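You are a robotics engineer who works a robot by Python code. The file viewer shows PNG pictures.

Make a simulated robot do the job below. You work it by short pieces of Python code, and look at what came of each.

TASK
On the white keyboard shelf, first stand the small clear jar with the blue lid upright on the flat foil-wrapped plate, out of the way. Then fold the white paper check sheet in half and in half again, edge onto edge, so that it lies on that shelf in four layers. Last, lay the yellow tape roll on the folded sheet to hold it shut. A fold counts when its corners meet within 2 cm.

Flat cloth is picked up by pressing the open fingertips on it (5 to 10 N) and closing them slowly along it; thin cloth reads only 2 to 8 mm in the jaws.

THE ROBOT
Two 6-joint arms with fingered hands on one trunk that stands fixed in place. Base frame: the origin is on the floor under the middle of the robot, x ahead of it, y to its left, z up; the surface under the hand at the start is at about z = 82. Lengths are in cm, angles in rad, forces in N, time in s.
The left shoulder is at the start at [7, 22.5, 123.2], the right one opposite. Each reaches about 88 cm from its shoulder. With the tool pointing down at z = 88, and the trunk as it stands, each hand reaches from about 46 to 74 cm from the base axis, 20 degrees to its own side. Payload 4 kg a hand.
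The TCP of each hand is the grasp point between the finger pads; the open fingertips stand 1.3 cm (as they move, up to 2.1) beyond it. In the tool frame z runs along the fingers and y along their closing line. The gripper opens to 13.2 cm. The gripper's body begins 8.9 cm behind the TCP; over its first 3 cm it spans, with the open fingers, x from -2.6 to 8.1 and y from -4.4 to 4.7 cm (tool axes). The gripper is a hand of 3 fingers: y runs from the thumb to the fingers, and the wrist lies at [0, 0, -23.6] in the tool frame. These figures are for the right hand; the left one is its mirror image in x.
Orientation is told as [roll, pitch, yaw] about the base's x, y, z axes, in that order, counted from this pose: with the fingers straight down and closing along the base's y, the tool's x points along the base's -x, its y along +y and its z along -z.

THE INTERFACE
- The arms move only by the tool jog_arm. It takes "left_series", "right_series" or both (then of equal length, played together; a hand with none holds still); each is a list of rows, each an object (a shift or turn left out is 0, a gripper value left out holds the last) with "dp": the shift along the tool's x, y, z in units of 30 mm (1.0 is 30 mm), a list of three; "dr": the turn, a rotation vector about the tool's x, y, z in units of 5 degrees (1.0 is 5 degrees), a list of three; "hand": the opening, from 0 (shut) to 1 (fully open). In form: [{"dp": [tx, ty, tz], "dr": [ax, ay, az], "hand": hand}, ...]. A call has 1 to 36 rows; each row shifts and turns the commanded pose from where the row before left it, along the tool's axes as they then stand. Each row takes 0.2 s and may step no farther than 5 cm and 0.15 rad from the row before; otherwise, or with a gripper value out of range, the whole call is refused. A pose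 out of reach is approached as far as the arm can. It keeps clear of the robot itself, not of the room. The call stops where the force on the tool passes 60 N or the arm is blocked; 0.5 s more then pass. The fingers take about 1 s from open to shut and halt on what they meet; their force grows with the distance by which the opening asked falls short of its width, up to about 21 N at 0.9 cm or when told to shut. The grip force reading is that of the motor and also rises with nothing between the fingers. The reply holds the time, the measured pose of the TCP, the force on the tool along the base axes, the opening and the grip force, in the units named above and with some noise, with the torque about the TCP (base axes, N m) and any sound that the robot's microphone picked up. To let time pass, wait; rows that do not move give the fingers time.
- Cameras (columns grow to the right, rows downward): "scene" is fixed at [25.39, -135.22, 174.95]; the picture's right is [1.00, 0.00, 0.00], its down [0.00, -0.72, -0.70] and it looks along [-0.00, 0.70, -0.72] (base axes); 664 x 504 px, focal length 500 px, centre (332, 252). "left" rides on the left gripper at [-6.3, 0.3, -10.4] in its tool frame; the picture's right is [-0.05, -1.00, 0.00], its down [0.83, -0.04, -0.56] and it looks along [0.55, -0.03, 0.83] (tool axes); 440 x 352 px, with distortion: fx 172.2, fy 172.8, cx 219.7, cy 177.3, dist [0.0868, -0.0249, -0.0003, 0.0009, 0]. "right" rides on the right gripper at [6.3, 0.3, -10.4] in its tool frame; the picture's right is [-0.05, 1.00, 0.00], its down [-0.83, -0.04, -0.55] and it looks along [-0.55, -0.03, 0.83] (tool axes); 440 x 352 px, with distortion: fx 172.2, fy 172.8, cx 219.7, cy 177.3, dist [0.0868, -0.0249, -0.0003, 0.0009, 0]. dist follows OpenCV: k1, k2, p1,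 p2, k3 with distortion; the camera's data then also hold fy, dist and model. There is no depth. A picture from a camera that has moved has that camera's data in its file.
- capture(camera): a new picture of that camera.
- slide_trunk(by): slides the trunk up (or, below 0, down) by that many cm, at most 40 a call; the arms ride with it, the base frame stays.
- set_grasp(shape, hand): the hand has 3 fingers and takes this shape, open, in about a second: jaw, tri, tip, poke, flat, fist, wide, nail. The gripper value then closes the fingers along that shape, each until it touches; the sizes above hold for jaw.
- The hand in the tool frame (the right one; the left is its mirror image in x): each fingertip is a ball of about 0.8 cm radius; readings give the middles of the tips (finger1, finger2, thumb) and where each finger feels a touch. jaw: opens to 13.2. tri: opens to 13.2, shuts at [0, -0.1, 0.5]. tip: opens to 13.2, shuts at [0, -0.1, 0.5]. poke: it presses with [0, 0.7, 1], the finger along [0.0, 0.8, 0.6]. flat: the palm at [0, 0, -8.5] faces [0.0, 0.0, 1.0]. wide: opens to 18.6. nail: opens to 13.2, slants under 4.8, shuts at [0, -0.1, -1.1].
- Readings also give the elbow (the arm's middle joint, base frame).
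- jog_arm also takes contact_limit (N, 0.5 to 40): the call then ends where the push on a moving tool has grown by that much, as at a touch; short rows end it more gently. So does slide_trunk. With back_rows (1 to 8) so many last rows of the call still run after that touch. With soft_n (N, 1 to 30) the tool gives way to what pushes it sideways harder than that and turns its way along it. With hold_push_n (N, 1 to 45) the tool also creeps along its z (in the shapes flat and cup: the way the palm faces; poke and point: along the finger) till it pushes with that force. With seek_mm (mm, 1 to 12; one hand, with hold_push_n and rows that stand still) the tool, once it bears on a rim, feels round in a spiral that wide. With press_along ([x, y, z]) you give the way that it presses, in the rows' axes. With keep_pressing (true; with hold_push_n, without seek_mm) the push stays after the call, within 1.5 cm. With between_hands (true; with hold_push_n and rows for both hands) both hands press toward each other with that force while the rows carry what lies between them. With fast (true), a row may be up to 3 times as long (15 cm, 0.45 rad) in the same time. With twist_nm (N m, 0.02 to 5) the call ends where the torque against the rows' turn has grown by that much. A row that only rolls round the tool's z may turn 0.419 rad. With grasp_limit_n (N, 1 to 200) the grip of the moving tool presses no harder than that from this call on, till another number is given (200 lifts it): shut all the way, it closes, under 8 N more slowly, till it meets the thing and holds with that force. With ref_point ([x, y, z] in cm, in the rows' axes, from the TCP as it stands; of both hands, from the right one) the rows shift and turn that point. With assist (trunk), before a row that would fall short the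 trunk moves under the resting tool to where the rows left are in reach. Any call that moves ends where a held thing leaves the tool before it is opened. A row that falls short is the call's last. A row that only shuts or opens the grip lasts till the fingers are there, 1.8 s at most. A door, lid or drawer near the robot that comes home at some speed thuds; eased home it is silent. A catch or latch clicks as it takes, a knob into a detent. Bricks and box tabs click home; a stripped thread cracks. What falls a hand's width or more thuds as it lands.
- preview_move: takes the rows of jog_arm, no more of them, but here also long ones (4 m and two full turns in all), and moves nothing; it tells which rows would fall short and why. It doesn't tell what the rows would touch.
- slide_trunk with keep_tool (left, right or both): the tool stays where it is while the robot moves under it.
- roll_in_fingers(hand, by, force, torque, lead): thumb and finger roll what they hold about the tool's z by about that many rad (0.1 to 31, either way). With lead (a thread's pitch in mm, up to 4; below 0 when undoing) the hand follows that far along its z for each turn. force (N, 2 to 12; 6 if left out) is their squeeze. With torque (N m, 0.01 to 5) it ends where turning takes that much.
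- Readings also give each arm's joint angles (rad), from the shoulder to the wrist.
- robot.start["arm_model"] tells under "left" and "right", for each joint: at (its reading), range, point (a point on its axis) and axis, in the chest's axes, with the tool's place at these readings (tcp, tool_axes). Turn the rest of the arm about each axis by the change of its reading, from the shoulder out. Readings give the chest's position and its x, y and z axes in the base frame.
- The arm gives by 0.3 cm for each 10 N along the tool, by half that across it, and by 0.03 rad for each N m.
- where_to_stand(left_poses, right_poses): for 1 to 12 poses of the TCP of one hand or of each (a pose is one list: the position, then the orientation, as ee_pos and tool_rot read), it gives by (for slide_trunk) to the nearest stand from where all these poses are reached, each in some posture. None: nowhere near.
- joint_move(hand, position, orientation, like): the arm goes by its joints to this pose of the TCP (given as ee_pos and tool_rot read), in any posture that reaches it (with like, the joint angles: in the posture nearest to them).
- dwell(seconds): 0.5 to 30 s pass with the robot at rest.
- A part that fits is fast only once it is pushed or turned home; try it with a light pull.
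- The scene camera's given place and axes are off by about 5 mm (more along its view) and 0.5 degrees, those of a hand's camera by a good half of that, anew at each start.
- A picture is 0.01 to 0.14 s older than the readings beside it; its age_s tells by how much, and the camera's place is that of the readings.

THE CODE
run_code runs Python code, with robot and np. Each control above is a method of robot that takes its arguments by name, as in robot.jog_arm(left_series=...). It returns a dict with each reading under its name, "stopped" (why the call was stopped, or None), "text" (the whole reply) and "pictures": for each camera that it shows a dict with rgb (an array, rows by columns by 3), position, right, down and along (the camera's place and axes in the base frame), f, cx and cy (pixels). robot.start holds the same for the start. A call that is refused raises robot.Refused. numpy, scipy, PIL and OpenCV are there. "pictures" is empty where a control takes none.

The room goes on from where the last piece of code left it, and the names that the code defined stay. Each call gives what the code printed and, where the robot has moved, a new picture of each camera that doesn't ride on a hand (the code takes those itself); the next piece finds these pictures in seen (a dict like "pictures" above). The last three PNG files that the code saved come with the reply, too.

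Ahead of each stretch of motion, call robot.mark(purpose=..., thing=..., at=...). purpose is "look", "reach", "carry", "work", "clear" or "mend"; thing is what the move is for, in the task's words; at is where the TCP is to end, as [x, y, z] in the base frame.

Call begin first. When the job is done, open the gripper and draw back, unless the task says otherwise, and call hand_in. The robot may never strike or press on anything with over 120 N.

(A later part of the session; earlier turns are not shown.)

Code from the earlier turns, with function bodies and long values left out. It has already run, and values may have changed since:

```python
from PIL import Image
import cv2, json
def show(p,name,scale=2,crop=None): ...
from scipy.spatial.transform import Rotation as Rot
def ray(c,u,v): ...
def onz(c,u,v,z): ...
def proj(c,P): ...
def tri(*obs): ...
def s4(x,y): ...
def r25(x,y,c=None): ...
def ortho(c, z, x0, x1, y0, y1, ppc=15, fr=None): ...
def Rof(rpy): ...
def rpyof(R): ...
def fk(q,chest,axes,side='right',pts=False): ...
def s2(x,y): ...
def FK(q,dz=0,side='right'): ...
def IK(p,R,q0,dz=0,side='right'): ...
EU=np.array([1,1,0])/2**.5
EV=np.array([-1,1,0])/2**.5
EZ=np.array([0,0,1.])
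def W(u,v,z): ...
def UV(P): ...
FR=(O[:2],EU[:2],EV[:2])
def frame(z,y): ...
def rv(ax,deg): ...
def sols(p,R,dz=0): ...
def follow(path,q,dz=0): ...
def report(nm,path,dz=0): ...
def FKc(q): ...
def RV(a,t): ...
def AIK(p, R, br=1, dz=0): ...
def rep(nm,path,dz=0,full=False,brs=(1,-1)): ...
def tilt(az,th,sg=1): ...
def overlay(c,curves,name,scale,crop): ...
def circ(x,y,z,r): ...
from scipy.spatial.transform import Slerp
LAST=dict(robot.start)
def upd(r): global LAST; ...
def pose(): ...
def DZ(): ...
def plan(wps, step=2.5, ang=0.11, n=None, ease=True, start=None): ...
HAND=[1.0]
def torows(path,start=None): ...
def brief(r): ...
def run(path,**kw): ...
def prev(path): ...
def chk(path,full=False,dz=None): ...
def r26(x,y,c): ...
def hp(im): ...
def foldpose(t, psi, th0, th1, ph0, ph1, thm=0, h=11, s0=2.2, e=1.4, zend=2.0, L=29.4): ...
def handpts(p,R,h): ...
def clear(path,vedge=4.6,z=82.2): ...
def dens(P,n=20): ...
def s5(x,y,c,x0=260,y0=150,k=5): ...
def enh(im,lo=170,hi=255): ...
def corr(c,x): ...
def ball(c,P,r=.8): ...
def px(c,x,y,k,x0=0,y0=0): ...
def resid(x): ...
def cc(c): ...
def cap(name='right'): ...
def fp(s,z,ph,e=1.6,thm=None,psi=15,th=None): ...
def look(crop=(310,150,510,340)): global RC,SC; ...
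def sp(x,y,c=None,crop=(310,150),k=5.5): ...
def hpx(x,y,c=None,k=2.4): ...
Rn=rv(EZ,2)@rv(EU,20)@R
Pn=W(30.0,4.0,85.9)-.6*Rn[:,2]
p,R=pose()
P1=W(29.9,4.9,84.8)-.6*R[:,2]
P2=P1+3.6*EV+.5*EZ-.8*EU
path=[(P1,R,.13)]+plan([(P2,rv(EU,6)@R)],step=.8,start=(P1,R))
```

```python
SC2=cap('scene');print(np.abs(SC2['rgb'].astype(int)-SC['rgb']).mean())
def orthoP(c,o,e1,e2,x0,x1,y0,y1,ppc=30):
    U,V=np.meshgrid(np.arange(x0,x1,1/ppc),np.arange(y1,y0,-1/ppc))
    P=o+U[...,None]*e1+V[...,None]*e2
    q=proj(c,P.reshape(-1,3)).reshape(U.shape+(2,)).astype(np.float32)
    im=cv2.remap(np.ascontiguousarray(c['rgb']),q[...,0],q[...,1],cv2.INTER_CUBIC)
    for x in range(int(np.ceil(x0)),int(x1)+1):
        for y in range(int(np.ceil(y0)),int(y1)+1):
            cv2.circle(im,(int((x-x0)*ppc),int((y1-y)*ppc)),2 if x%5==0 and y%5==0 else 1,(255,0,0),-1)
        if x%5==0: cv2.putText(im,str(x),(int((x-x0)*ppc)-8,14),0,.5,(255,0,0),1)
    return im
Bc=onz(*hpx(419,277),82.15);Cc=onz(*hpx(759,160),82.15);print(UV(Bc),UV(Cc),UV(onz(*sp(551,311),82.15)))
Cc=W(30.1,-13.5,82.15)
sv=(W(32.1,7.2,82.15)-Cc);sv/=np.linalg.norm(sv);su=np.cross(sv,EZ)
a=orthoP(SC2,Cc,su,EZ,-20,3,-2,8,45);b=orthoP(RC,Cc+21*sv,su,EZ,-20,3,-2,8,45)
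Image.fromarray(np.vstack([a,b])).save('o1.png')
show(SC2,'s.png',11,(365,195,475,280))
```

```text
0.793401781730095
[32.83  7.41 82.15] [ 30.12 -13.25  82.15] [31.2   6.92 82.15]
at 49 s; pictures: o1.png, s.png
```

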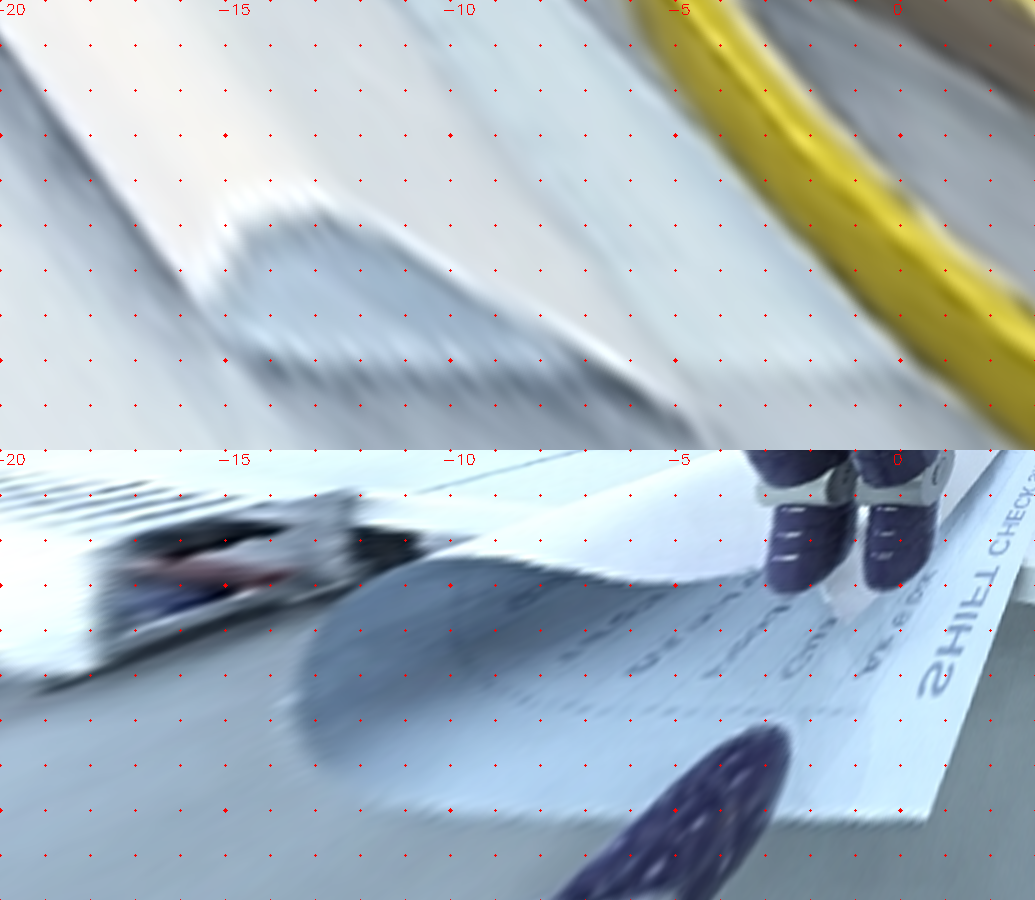

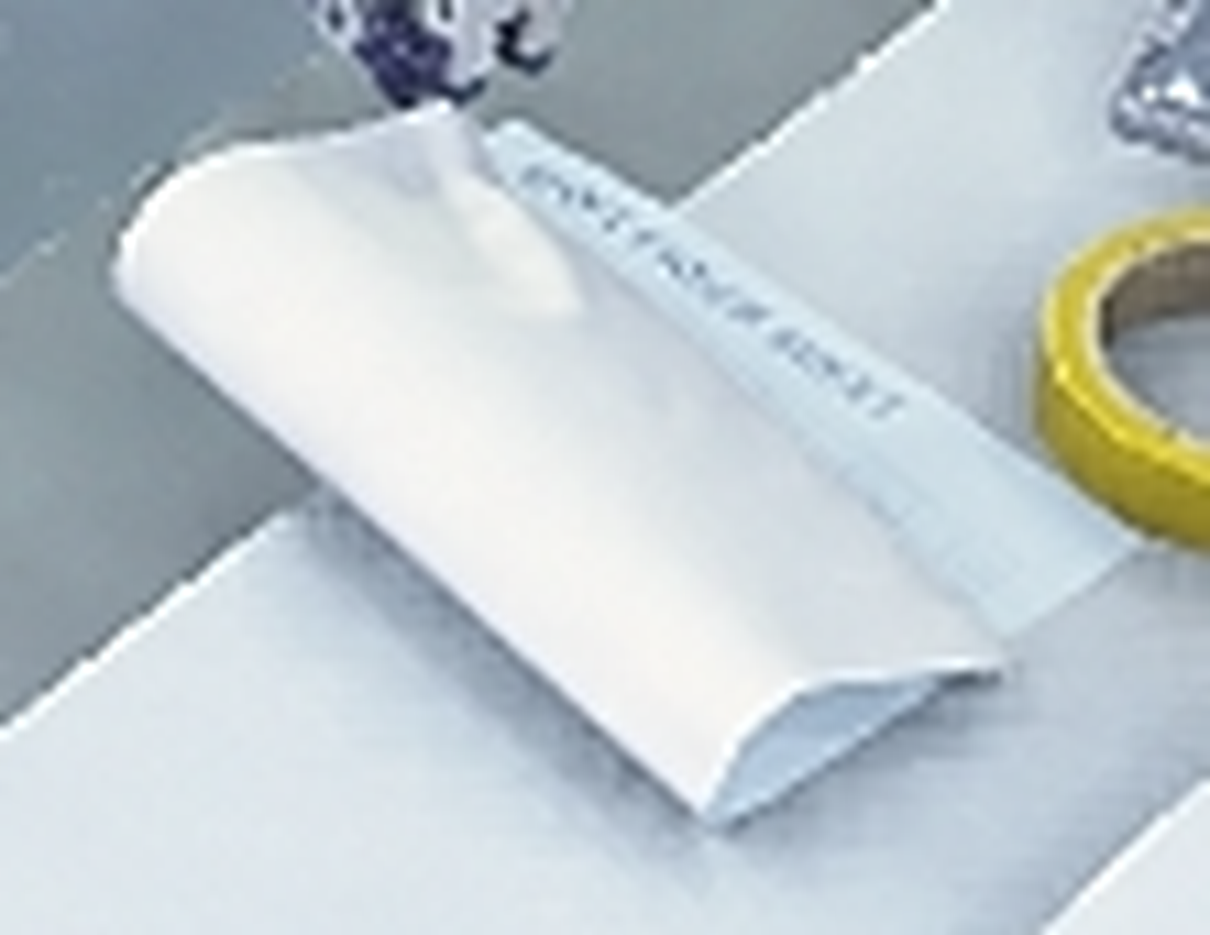

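```python
Cc=W(30.1,-13.4,82.15);sv=rv(EZ,-6)@EV;su=rv(EZ,-6)@EU
def SP(a,b,z): return np.r_[(Cc+a*su+b*sv)[:2],z]
def hold(tl,yaw=0):
    t=np.radians(tl);s=rv(EZ,yaw)@su
    return frame(-EZ*np.cos(t)-s*np.sin(t),-s*np.cos(t)+EZ*np.sin(t))
RH=hold(12,-5);PH=SP(-10.2,10.3,88.3)
p,R=pose();Rm=Slerp([0,1],Rot.from_matrix([R,RH]))
HAND[0]=.13
for f,uu,vv in ((.3,27,6),(.4,26,5),(.5,26,3),(.6,25,2)):
    Mp=W(uu,vv,89);MR=Rm(f).as_matrix()
    pa=plan([(p+[0,0,1.5]-.7*EU,Rm(.12).as_matrix()),(Mp,MR,.18)],step=2.5)
    chk(pa,False,7);pb=[(Mp,MR,0)]+plan([(PH,RH)],start=(Mp,MR));chk(pb,False,0);chk(pb,False,-4);print()
```

```text
rows 6 margin -0.00@0 top elbow uvz [ 33.85  21.26 140.04] end q [ 2.01 -0.24  1.99  1.58  0.51  0.1 ]
rows 15 margin 0.11@0 top elbow uvz [ 26.46  17.31 140.12] end q [ 2.26  0.54  1.75  2.32  0.72 -0.3 ]
rows 15 margin 0.08@0 top elbow uvz [ 24.81  18.93 139.29] end q [ 2.37  0.56  1.78  2.32  0.81 -0.31]

rows 8 margin -0.00@0 top elbow uvz [ 31.73  18.46 140.67] end q [ 2.02 -0.13  1.96  1.68  0.5   0.05]
rows 13 margin 0.24@0 top elbow uvz [ 26.78  17.72 140.23] end q [ 2.26  0.54  1.75  2.32  0.72 -0.3 ]
rows 13 margin 0.23@0 top elbow uvz [ 25.13  19.39 139.41] end q [ 2.37  0.56  1.78  2.32  0.81 -0.31]

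rows 10 margin -0.00@0 top elbow uvz [ 29.32  15.74 140.87] end q [ 2.02 -0.02  1.88  1.86  0.51 -0.1 ]
rows 11 margin 0.38@0 top elbow uvz [ 26.79  17.54 140.02] end q [ 2.26  0.54  1.75  2.32  0.72 -0.3 ]
rows 11 margin 0.38@0 top elbow uvz [ 25.64  19.62 139.15] end q [ 2.37  0.56  1.78  2.32  0.81 -0.31]

rows 12 margin -0.00@1 top elbow uvz [ 27.2   13.84 141.12] end q [ 2.03  0.09  1.84  1.97  0.52 -0.15]
rows 9 margin 0.50@0 top elbow uvz [ 24.33  15.4  140.08] end q [ 2.26  0.54  1.75  2.32  0.72 -0.3 ]
rows 9 margin 0.50@0 top elbow uvz [ 22.64  16.86 139.1 ] end q [ 2.37  0.56  1.78  2.32  0.81 -0.31]
at 49 s; pictures: none, as the robot has not moved
```

```python
Mp=W(26,5.5,89.3);MR=Rm(.4).as_matrix()
HAND[0]=.13
pa=plan([(p+[0,0,1.7]-.8*EU,Rm(.14).as_matrix()),(Mp,MR,.18)],step=2.5)
robot.mark(purpose='reach',thing='white paper check sheet',at=PH.tolist())
r=run(pa)
r=upd(robot.slide_trunk(by=-10,keep_tool='right'));brief(r)
pb=plan([(PH+[0,0,.4],RH)]);chk(pb)
r=run(pb)
look()
Image.fromarray(np.hstack([ortho(SC,82.15,12,38,-20,12,24,FR),ortho(RC,82.15,12,38,-20,12,24,FR)])).save('o1.png')
```

```text
t 49.0 stop None p [ 45.86 -27.46  85.75] uvz [29.49  7.62 85.75] rot [0.743, -0.05, -2.558] F [0.5, 0.0, -0.1] w 1.7 gf 0.0 q [1.854, -0.407, 0.0, 1.984, 1.206, 0.686, 0.216] chest z 130.02
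t 49.5 stop None p [ 45.85 -27.47  85.73] uvz [29.47  7.62 85.73] rot [0.742, -0.049, -2.558] F [0.5, 0.8, -0.2] w 1.7 gf 0.1 q [1.852, -0.407, 0.0, 1.984, 1.206, 0.686, 0.216] chest z 130.02
rows 19 margin -0.00@0 top elbow uvz [ 19.45   8.72 140.37] end q [ 2.06  0.49  1.66  2.38  0.59 -0.33]
t 54.2 stop None p [ 46.88 -40.36  88.7 ] uvz [21.09 -2.22 88.7 ] rot [0.213, -0.004, 2.161] F [-0.7, 1.3, -0.1] w 2.27 gf 0.0 q [2.058, 0.483, 0.0, 1.648, 2.403, 0.599, -0.347] chest z 130.02
at 54 s; pictures: scene, r1.png, s.png, o1.png
```

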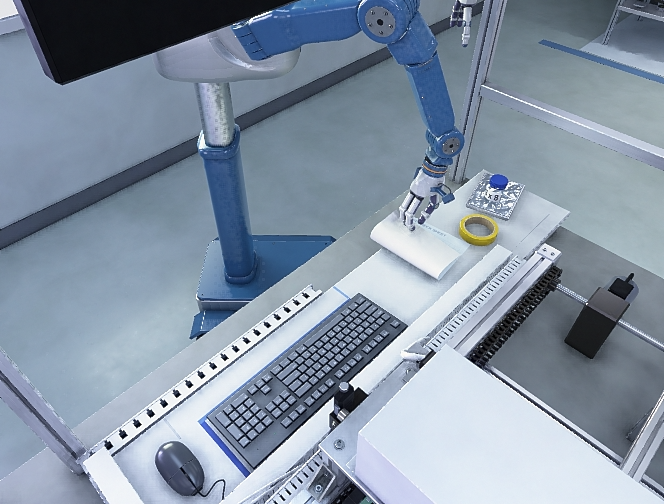

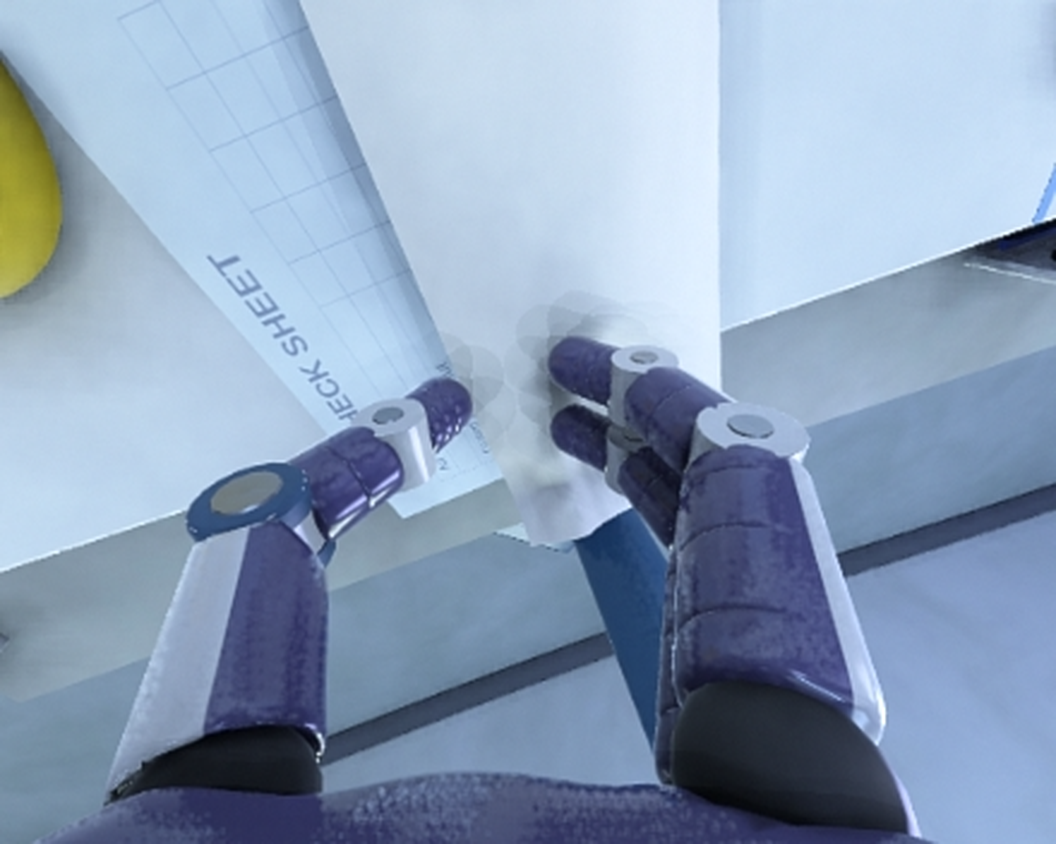

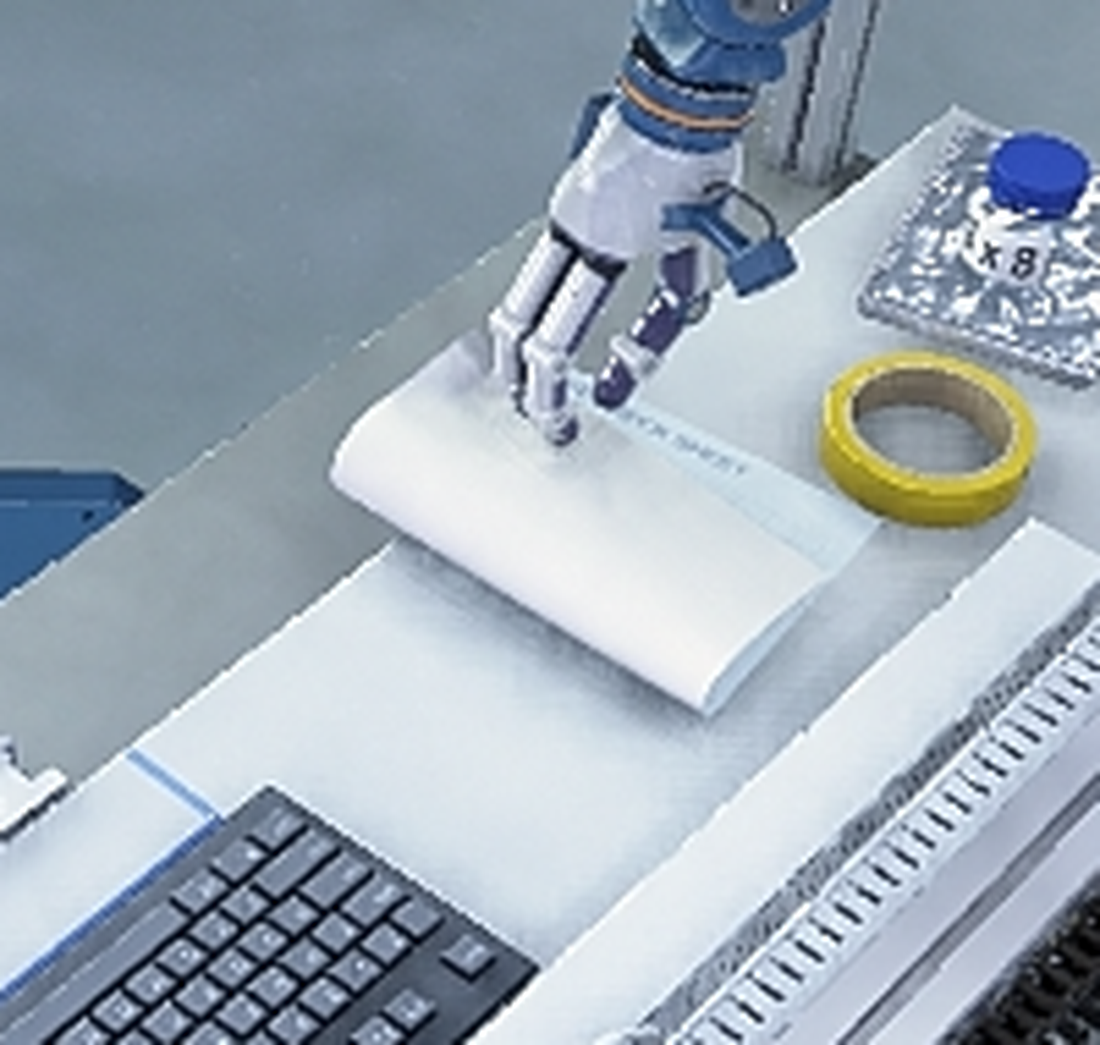

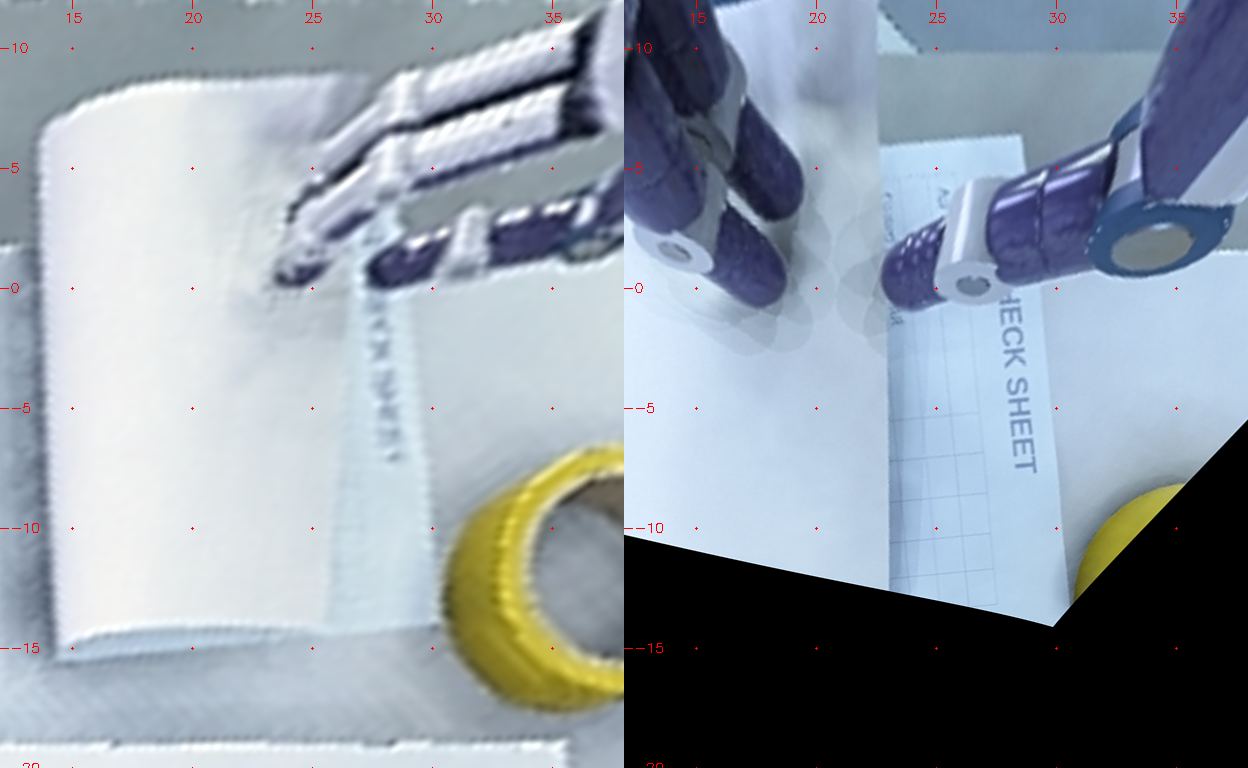

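```python
print(r['text'][:300])
Bc=onz(*hpx(404,517),82.15);Cc=onz(*sp(884,521),82.15);print(UV(Bc),UV(Cc))
print('A',UV(tri(sp(470,335),hpx(530,545))[0]),tri(sp(470,335),hpx(530,545))[1])
Cc=W(30.55,-14.2,82.15)
sv=(Bc-Cc);print(np.linalg.norm(sv));sv/=np.linalg.norm(sv);su=np.cross(sv,EZ);print(np.degrees(np.arctan2(su@EV,su@EU)))
def SL(P): P=np.array(P)-Cc;return np.array([P@su,P@sv,P[2]])
def sil(o):
    a,d=ray(*o);a=SL(a);d=np.array([d@su,d@sv,d[2]])
    return [tuple((a+d*(z-a[2])/d[2]).round(1).tolist()) for z in (1,2,3,4,5)]
for o in (hpx(720,20),hpx(720,300),sp(335,480),sp(520,600),sp(700,712)): print('loop',sil(o))
for o in (hpx(301,0),hpx(380,200),hpx(495,460),sp(640,440),sp(730,510),sp(826,578)): print('edge',sil(o))
p,R=pose();print([SL(p+R@np.array(t)) for t in LAST['right_fingertips']])
a=orthoP(SC,Cc,su,EZ,-22,3,-2,9,42)
Image.fromarray(a).save('o1.png')
show(SC,'s.png',11,(360,195,480,290))
```

```text
time: 54.2
left_ee_pos: [65.86, 22.6, 110.97]
left_tool_rot: [0.001, 0.001, -0.002]
left_force: [-1.0, 0.2, 1.1]
left_moment: [-0.01, 0.0, 0.01]
left_gripper_width: 13.22
left_grasp_force: 0.0
left_shape: jaw
left_fingertips: [[-1.16, 7.42, 0.53], [1.18, 7.47, 0.56], [0.04, -7.56, 0.45]]
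left_joint 
[28.41  6.31 82.15] [ 30.35 -14.03  82.15]
A [22.08  5.37 87.32] [0.17, 0.17]
20.62595272775621
5.9583861018747655
loop [(-18.6, 6.7, 1.0), (-18.0, 6.6, 2.0), (-17.4, 6.6, 3.0), (-16.8, 6.5, 4.0), (-16.2, 6.5, 5.0)]
loop [(-18.1, 15.5, 1.0), (-17.6, 14.9, 2.0), (-17.0, 14.4, 3.0), (-16.4, 13.8, 4.0), (-15.8, 13.2, 5.0)]
loop [(-15.2, 21.7, 1.0), (-16.1, 21.1, 2.0), (-17.0, 20.6, 3.0), (-17.9, 20.0, 4.0), (-18.7, 19.4, 5.0)]
loop [(-16.3, 10.4, 1.0), (-17.2, 10.0, 2.0), (-18.1, 9.5, 3.0), (-18.9, 9.1, 4.0), (-19.8, 8.7, 5.0)]
loop [(-17.1, 0.5, 1.0), (-17.9, 0.1, 2.0), (-18.8, -0.2, 3.0), (-19.6, -0.5, 4.0), (-20.5, -0.8, 5.0)]
edge [(-7.5, 2.6, 1.0), (-7.6, 2.8, 2.0), (-7.6, 3.0, 3.0), (-7.7, 3.2, 4.0), (-7.8, 3.4, 5.0)]
edge [(-6.9, 7.0, 1.0), (-7.0, 7.0, 2.0), (-7.1, 6.9, 3.0), (-7.3, 6.8, 4.0), (-7.4, 6.8, 5.0)]
edge [(-6.0, 18.7, 1.0), (-6.2, 17.9, 2.0), (-6.4, 17.2, 3.0), (-6.6, 16.4, 4.0), (-6.7, 15.6, 5.0)]
edge [(-3.6, 11.8, 1.0), (-4.6, 11.3, 2.0), (-5.6, 10.9, 3.0), (-6.6, 10.4, 4.0), (-7.6, 10.0, 5.0)]
edge [(-5.1, 5.9, 1.0), (-6.1, 5.5, 2.0), (-7.1, 5.1, 3.0), (-8.1, 4.7, 4.0), (-9.1, 4.3, 5.0)]
edge [(-6.3, 0.2, 1.0), (-7.2, -0.2, 2.0), (-8.2, -0.5, 3.0), (-9.2, -0.8, 4.0), (-10.1, -1.1, 5.0)]
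[array([-10.43,  12.3 ,   6.38]), array([-9.8 , 14.65,  6.48]), array([-6.3 , 12.35,  5.63])]
at 54 s; pictures: o1.png, s.png
```

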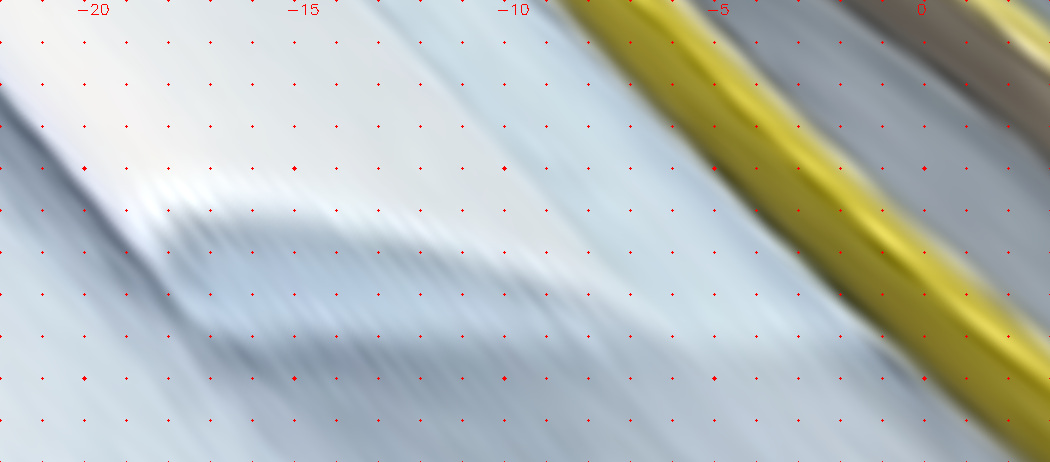

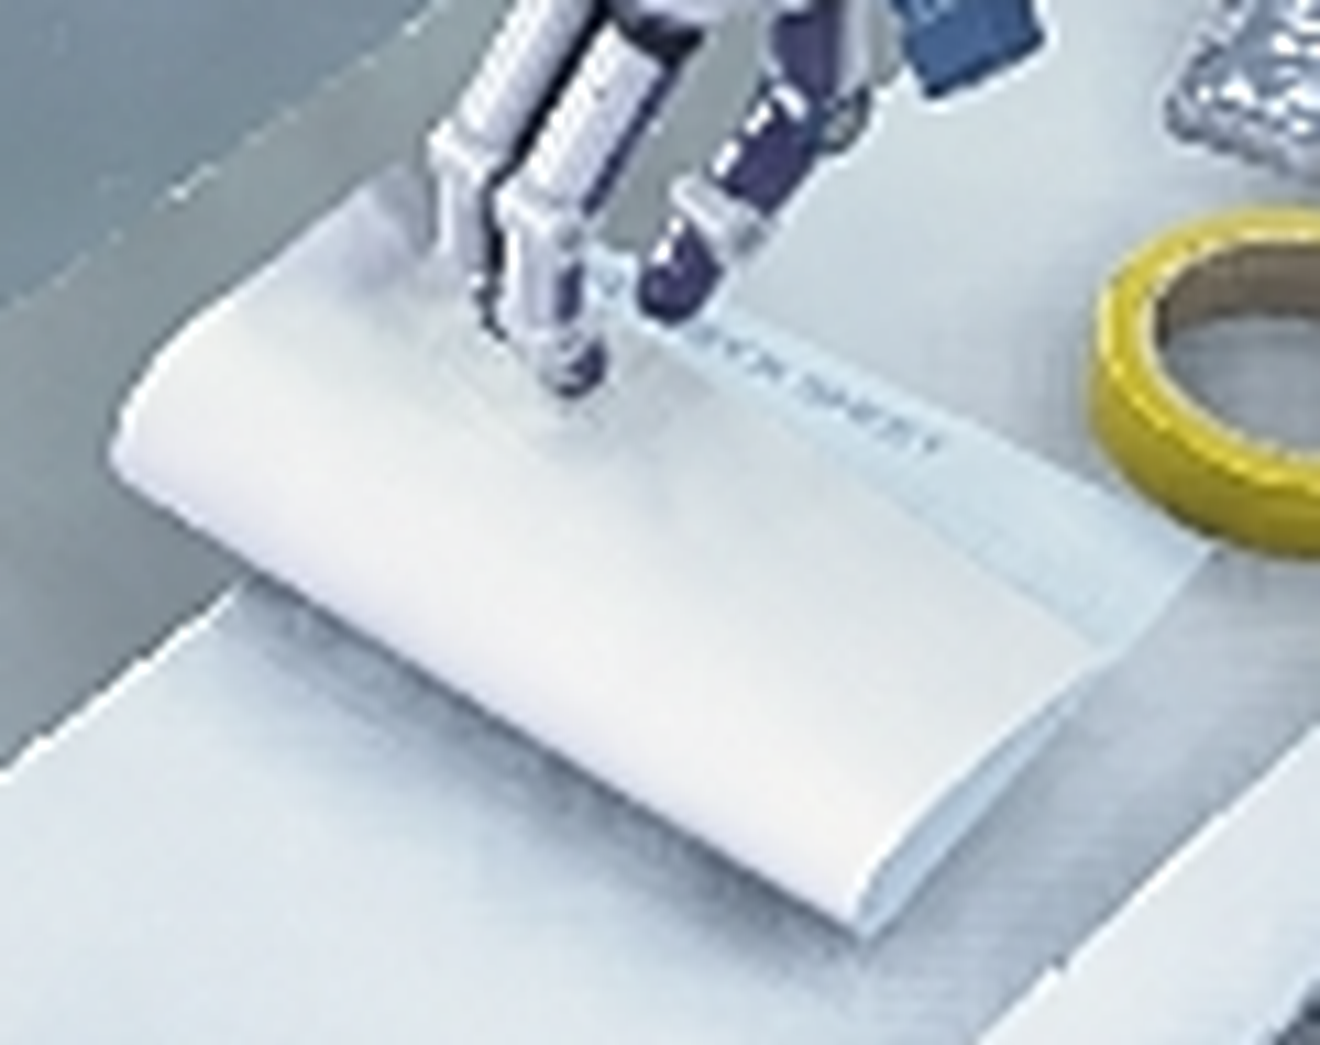

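```python
def go(path,tol=.6,**kw):
    r=run(path,**kw)
    e=np.linalg.norm(np.array(r['right_ee_pos'])-path[-1][0])
    if e>tol: print(r['text'][:200]);raise RuntimeError('fell short by %.1f'%e)
    return r
def SP(a,b,z): return Cc+a*su+b*sv+z*EZ
def tipsSL():
    p,R=pose();return np.array([SL(p+R@np.array(t)) for t in LAST['right_fingertips']])
def bythumb(P,R,h): return P-R@np.array([0,-(h*6.6+.92),.42])
HAND[0]=.18
RH=hold(12,-3)
P1=bythumb(SP(-10,10.2,6.6),RH,.18)
p,R=pose()
robot.mark(purpose='reach',thing='white paper check sheet',at=P1.tolist())
path=plan([(p+[0,0,.9]-.5*su,R),(P1,RH)],step=1.5);chk(path)
r=go(path)
r=upd(robot.slide_trunk(by=-9,keep_tool='right'));brief(r)
print(tipsSL())
look()
```

```text
rows 5 margin 0.49@0 top elbow uvz [ 14.26   7.15 140.77] end q [ 2.11  0.62  1.66  2.18  0.62 -0.51]
t 55.9 stop None p [ 46.23 -45.07  89.67] uvz [17.3  -5.09 89.67] rot [0.207, -0.001, 2.407] F [0.4, 0.1, 0.2] w 2.27 gf 0.1 q [2.114, 0.627, 0.0, 1.662, 2.175, 0.621, -0.513] chest z 130.02
t 58.0 stop None p [ 46.21 -45.05  89.68] uvz [17.3  -5.06 89.68] rot [0.211, 0.004, 2.407] F [0.1, 0.3, 0.1] w 2.27 gf 0.1 q [2.386, 0.707, 0.0, 1.766, 2.112, 0.833, -0.504] chest z 121.27
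[[-14.28   9.33   7.37]
 [-14.24  11.76   7.45]
 [-10.29  10.38   6.61]]
at 58 s; pictures: scene, r1.png, s.png
```

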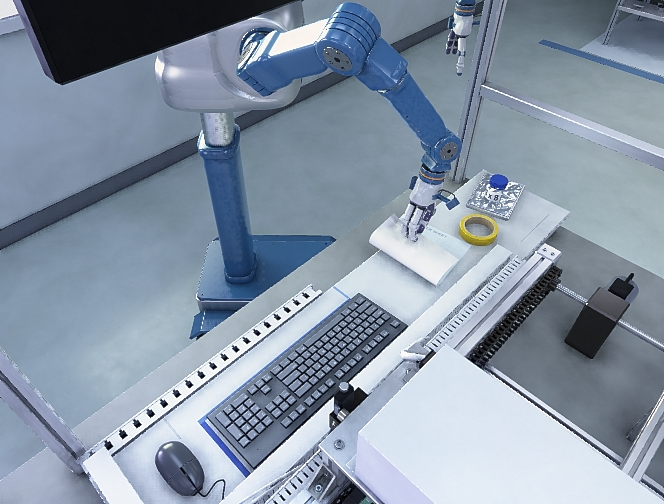

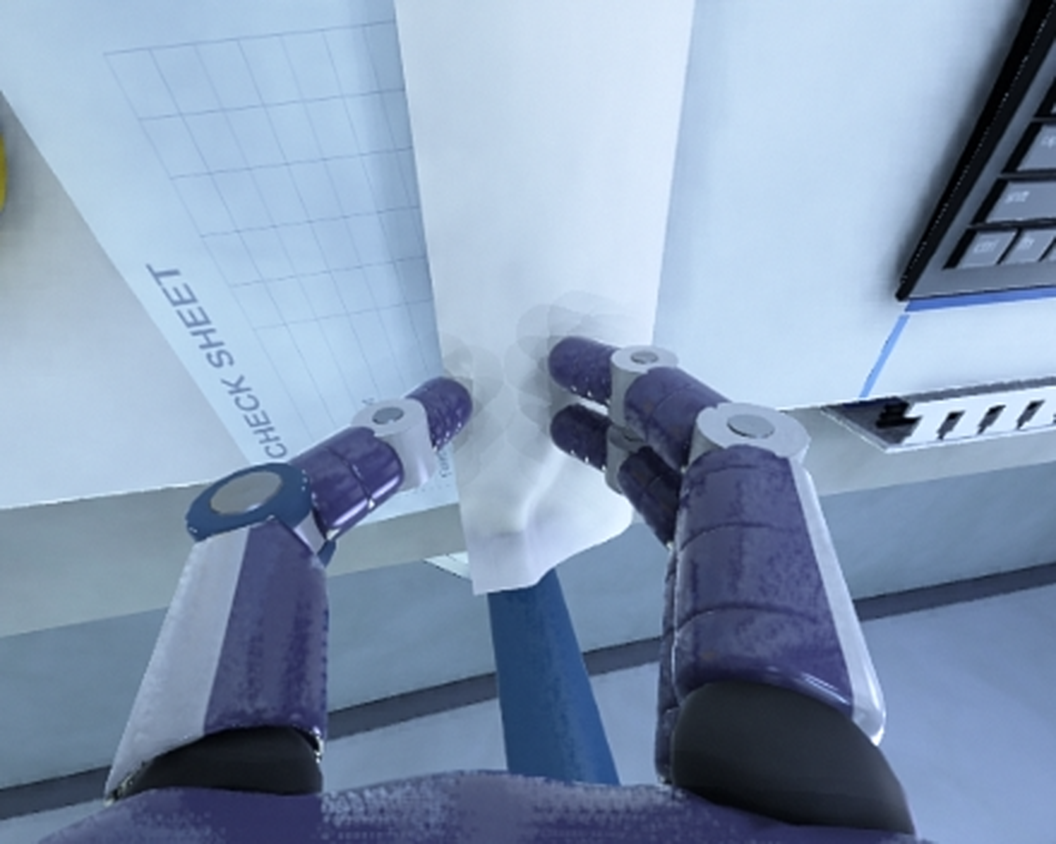

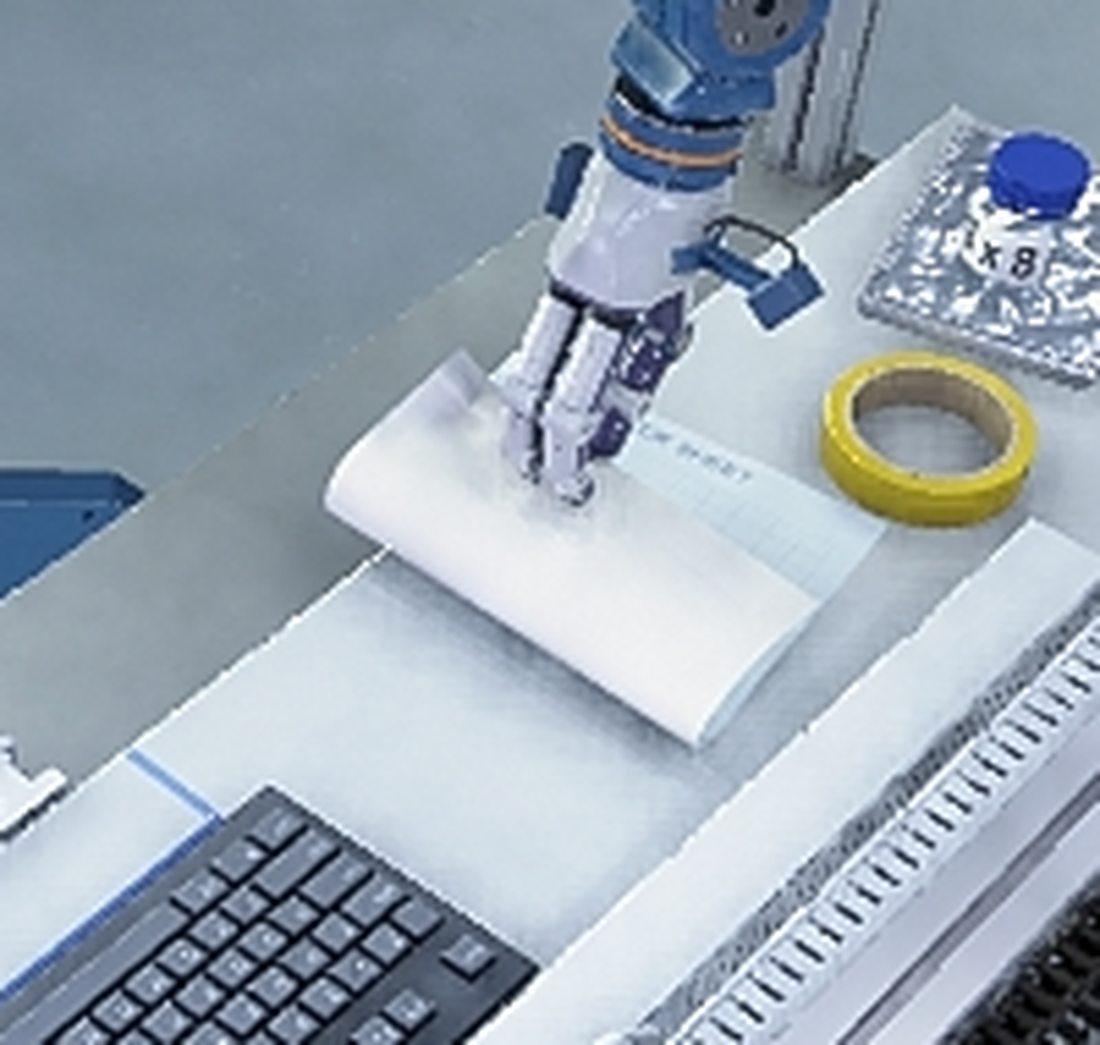

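```python
def triSL(*o): P,e=tri(*o);return SL(P),e
print('A',triSL(sp(464,349),hpx(473,594)))
def edge3(h1,h2,ss):
    # line seen by the hand camera between h1,h2; scene points on it
    o,d1=ray(*h1);_,d2=ray(*h2);n=np.cross(d1,d2)
    for s_ in ss:
        a,d=ray(*s_);print('  ',SL(a+d*((o-a)@n)/(d@n)))
edge3(hpx(396,0),hpx(440,350),[sp(640,478),sp(730,540),sp(818,605)])
print(SL(onz(*sp(885,523),82.15)),[SL(onz(*hpx(*q),82.15)) for q in ((0,88),(250,460))])
show(RC,'r1.png',6,(140,100,290,260))
show(SC,'s.png',11,(360,195,480,290))
```

```text
A (array([-9.37, 18.87,  7.02]), [0.1, 0.1])
   [-10.32   8.41   5.49]
   [-10.92   3.3    5.18]
   [-11.49  -1.56   4.64]
[-0.27  0.09  0.  ] [array([0.  , 1.43, 0.  ]), array([-0.27, 14.82,  0.  ])]
at 58 s; pictures: r1.png, s.png
```

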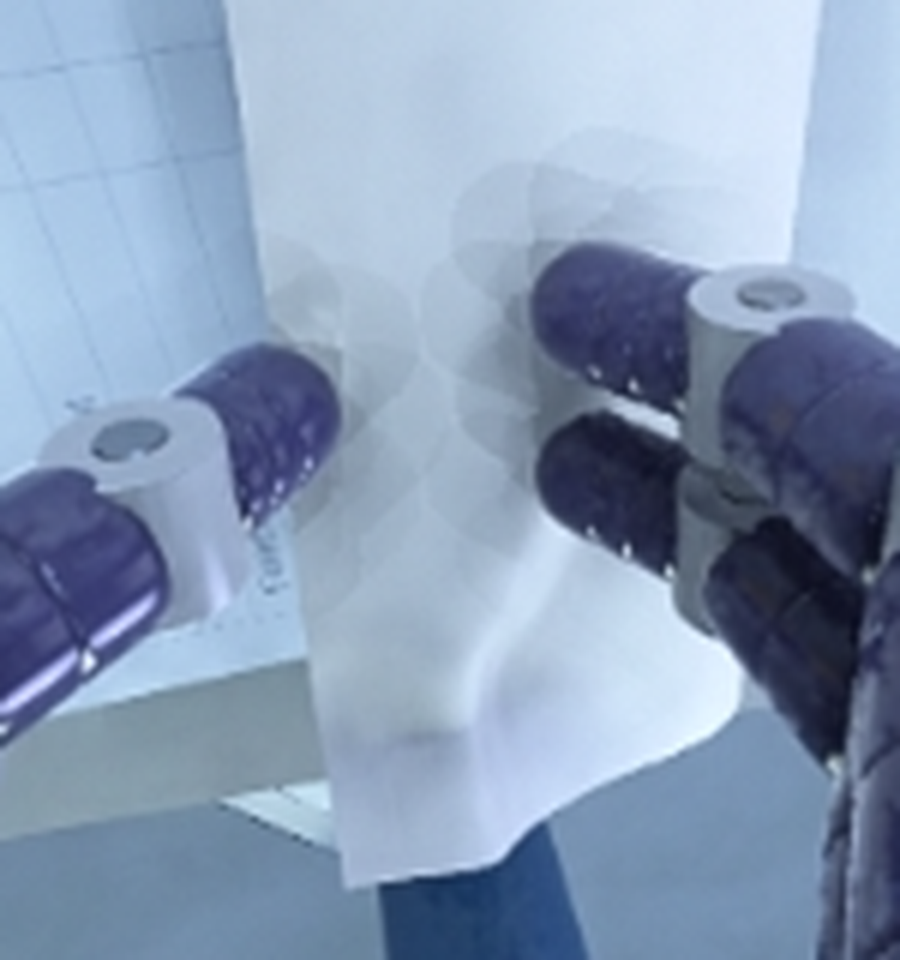

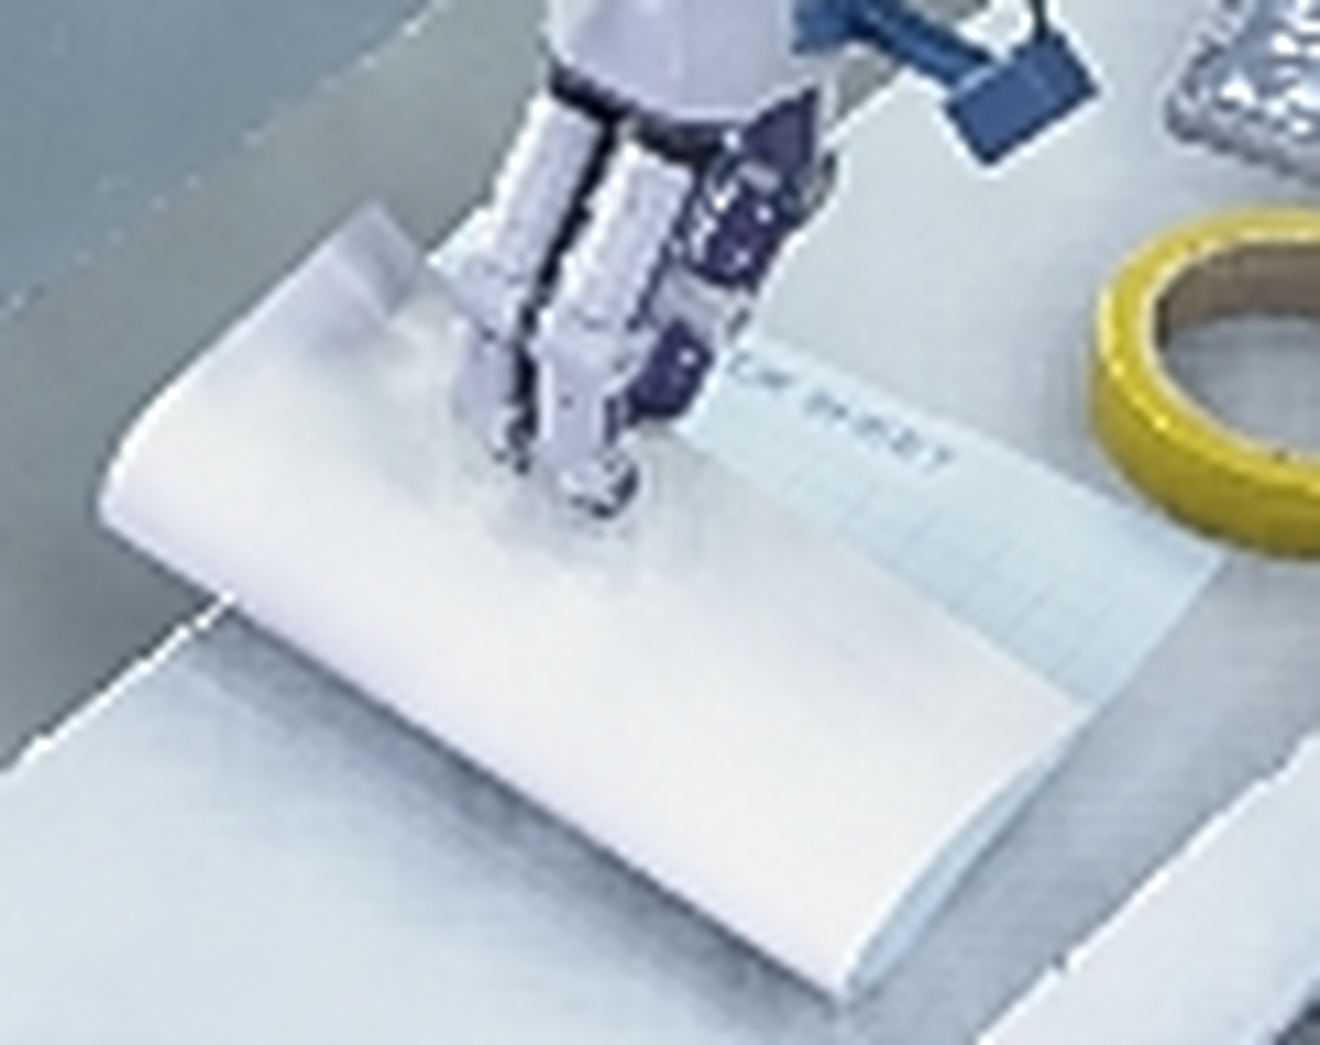

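```python
def byfing(P,R,h): return P-R@np.array([0,h*6.6+.8,.5])
def wf(a,b,z,tl,yaw,h): R=hold(tl,yaw);return (byfing(SP(a,b,z),R,h),R,h)
robot.mark(purpose='mend',thing='white paper check sheet',at=wf(-4.2,12.2,1.3,6,2,.1)[0].tolist())
path=plan([wf(-13.3,10.9,4.7,4,-2,.18),wf(-9.3,11.6,2.8,3,0,.11)],step=.7,ang=.06);chk(path)
r=go(path);print(tipsSL())
look()
def both(z=0,a0=-22,a1=5,b0=-4,b1=25):
    fr=(Cc[:2],su[:2],sv[:2])
    Image.fromarray(np.hstack([ortho(c,82.15+z,a0,a1,b0,b1,24,fr) for c in (SC,RC)])).save('o1.png')
both()
```

```text
rows 13 margin 0.57@0 top elbow uvz [  5.63   8.52 136.56] end q [ 2.28  0.66  1.78  2.22  0.58 -0.59]
t 61.0 stop None p [ 48.52 -40.77  85.35] uvz [21.96 -3.67 85.35] rot [0.052, -0.008, 2.463] F [0.2, 0.8, 1.4] w 1.54 gf 0.0 q [2.272, 0.642, 0.0, 1.765, 2.265, 0.585, -0.623] chest z 121.26
[[-9.06 10.16  2.77]
 [-8.91 12.65  2.84]
 [-5.83 11.45  2.67]]
at 61 s; pictures: scene, r1.png, s.png, o1.png
```

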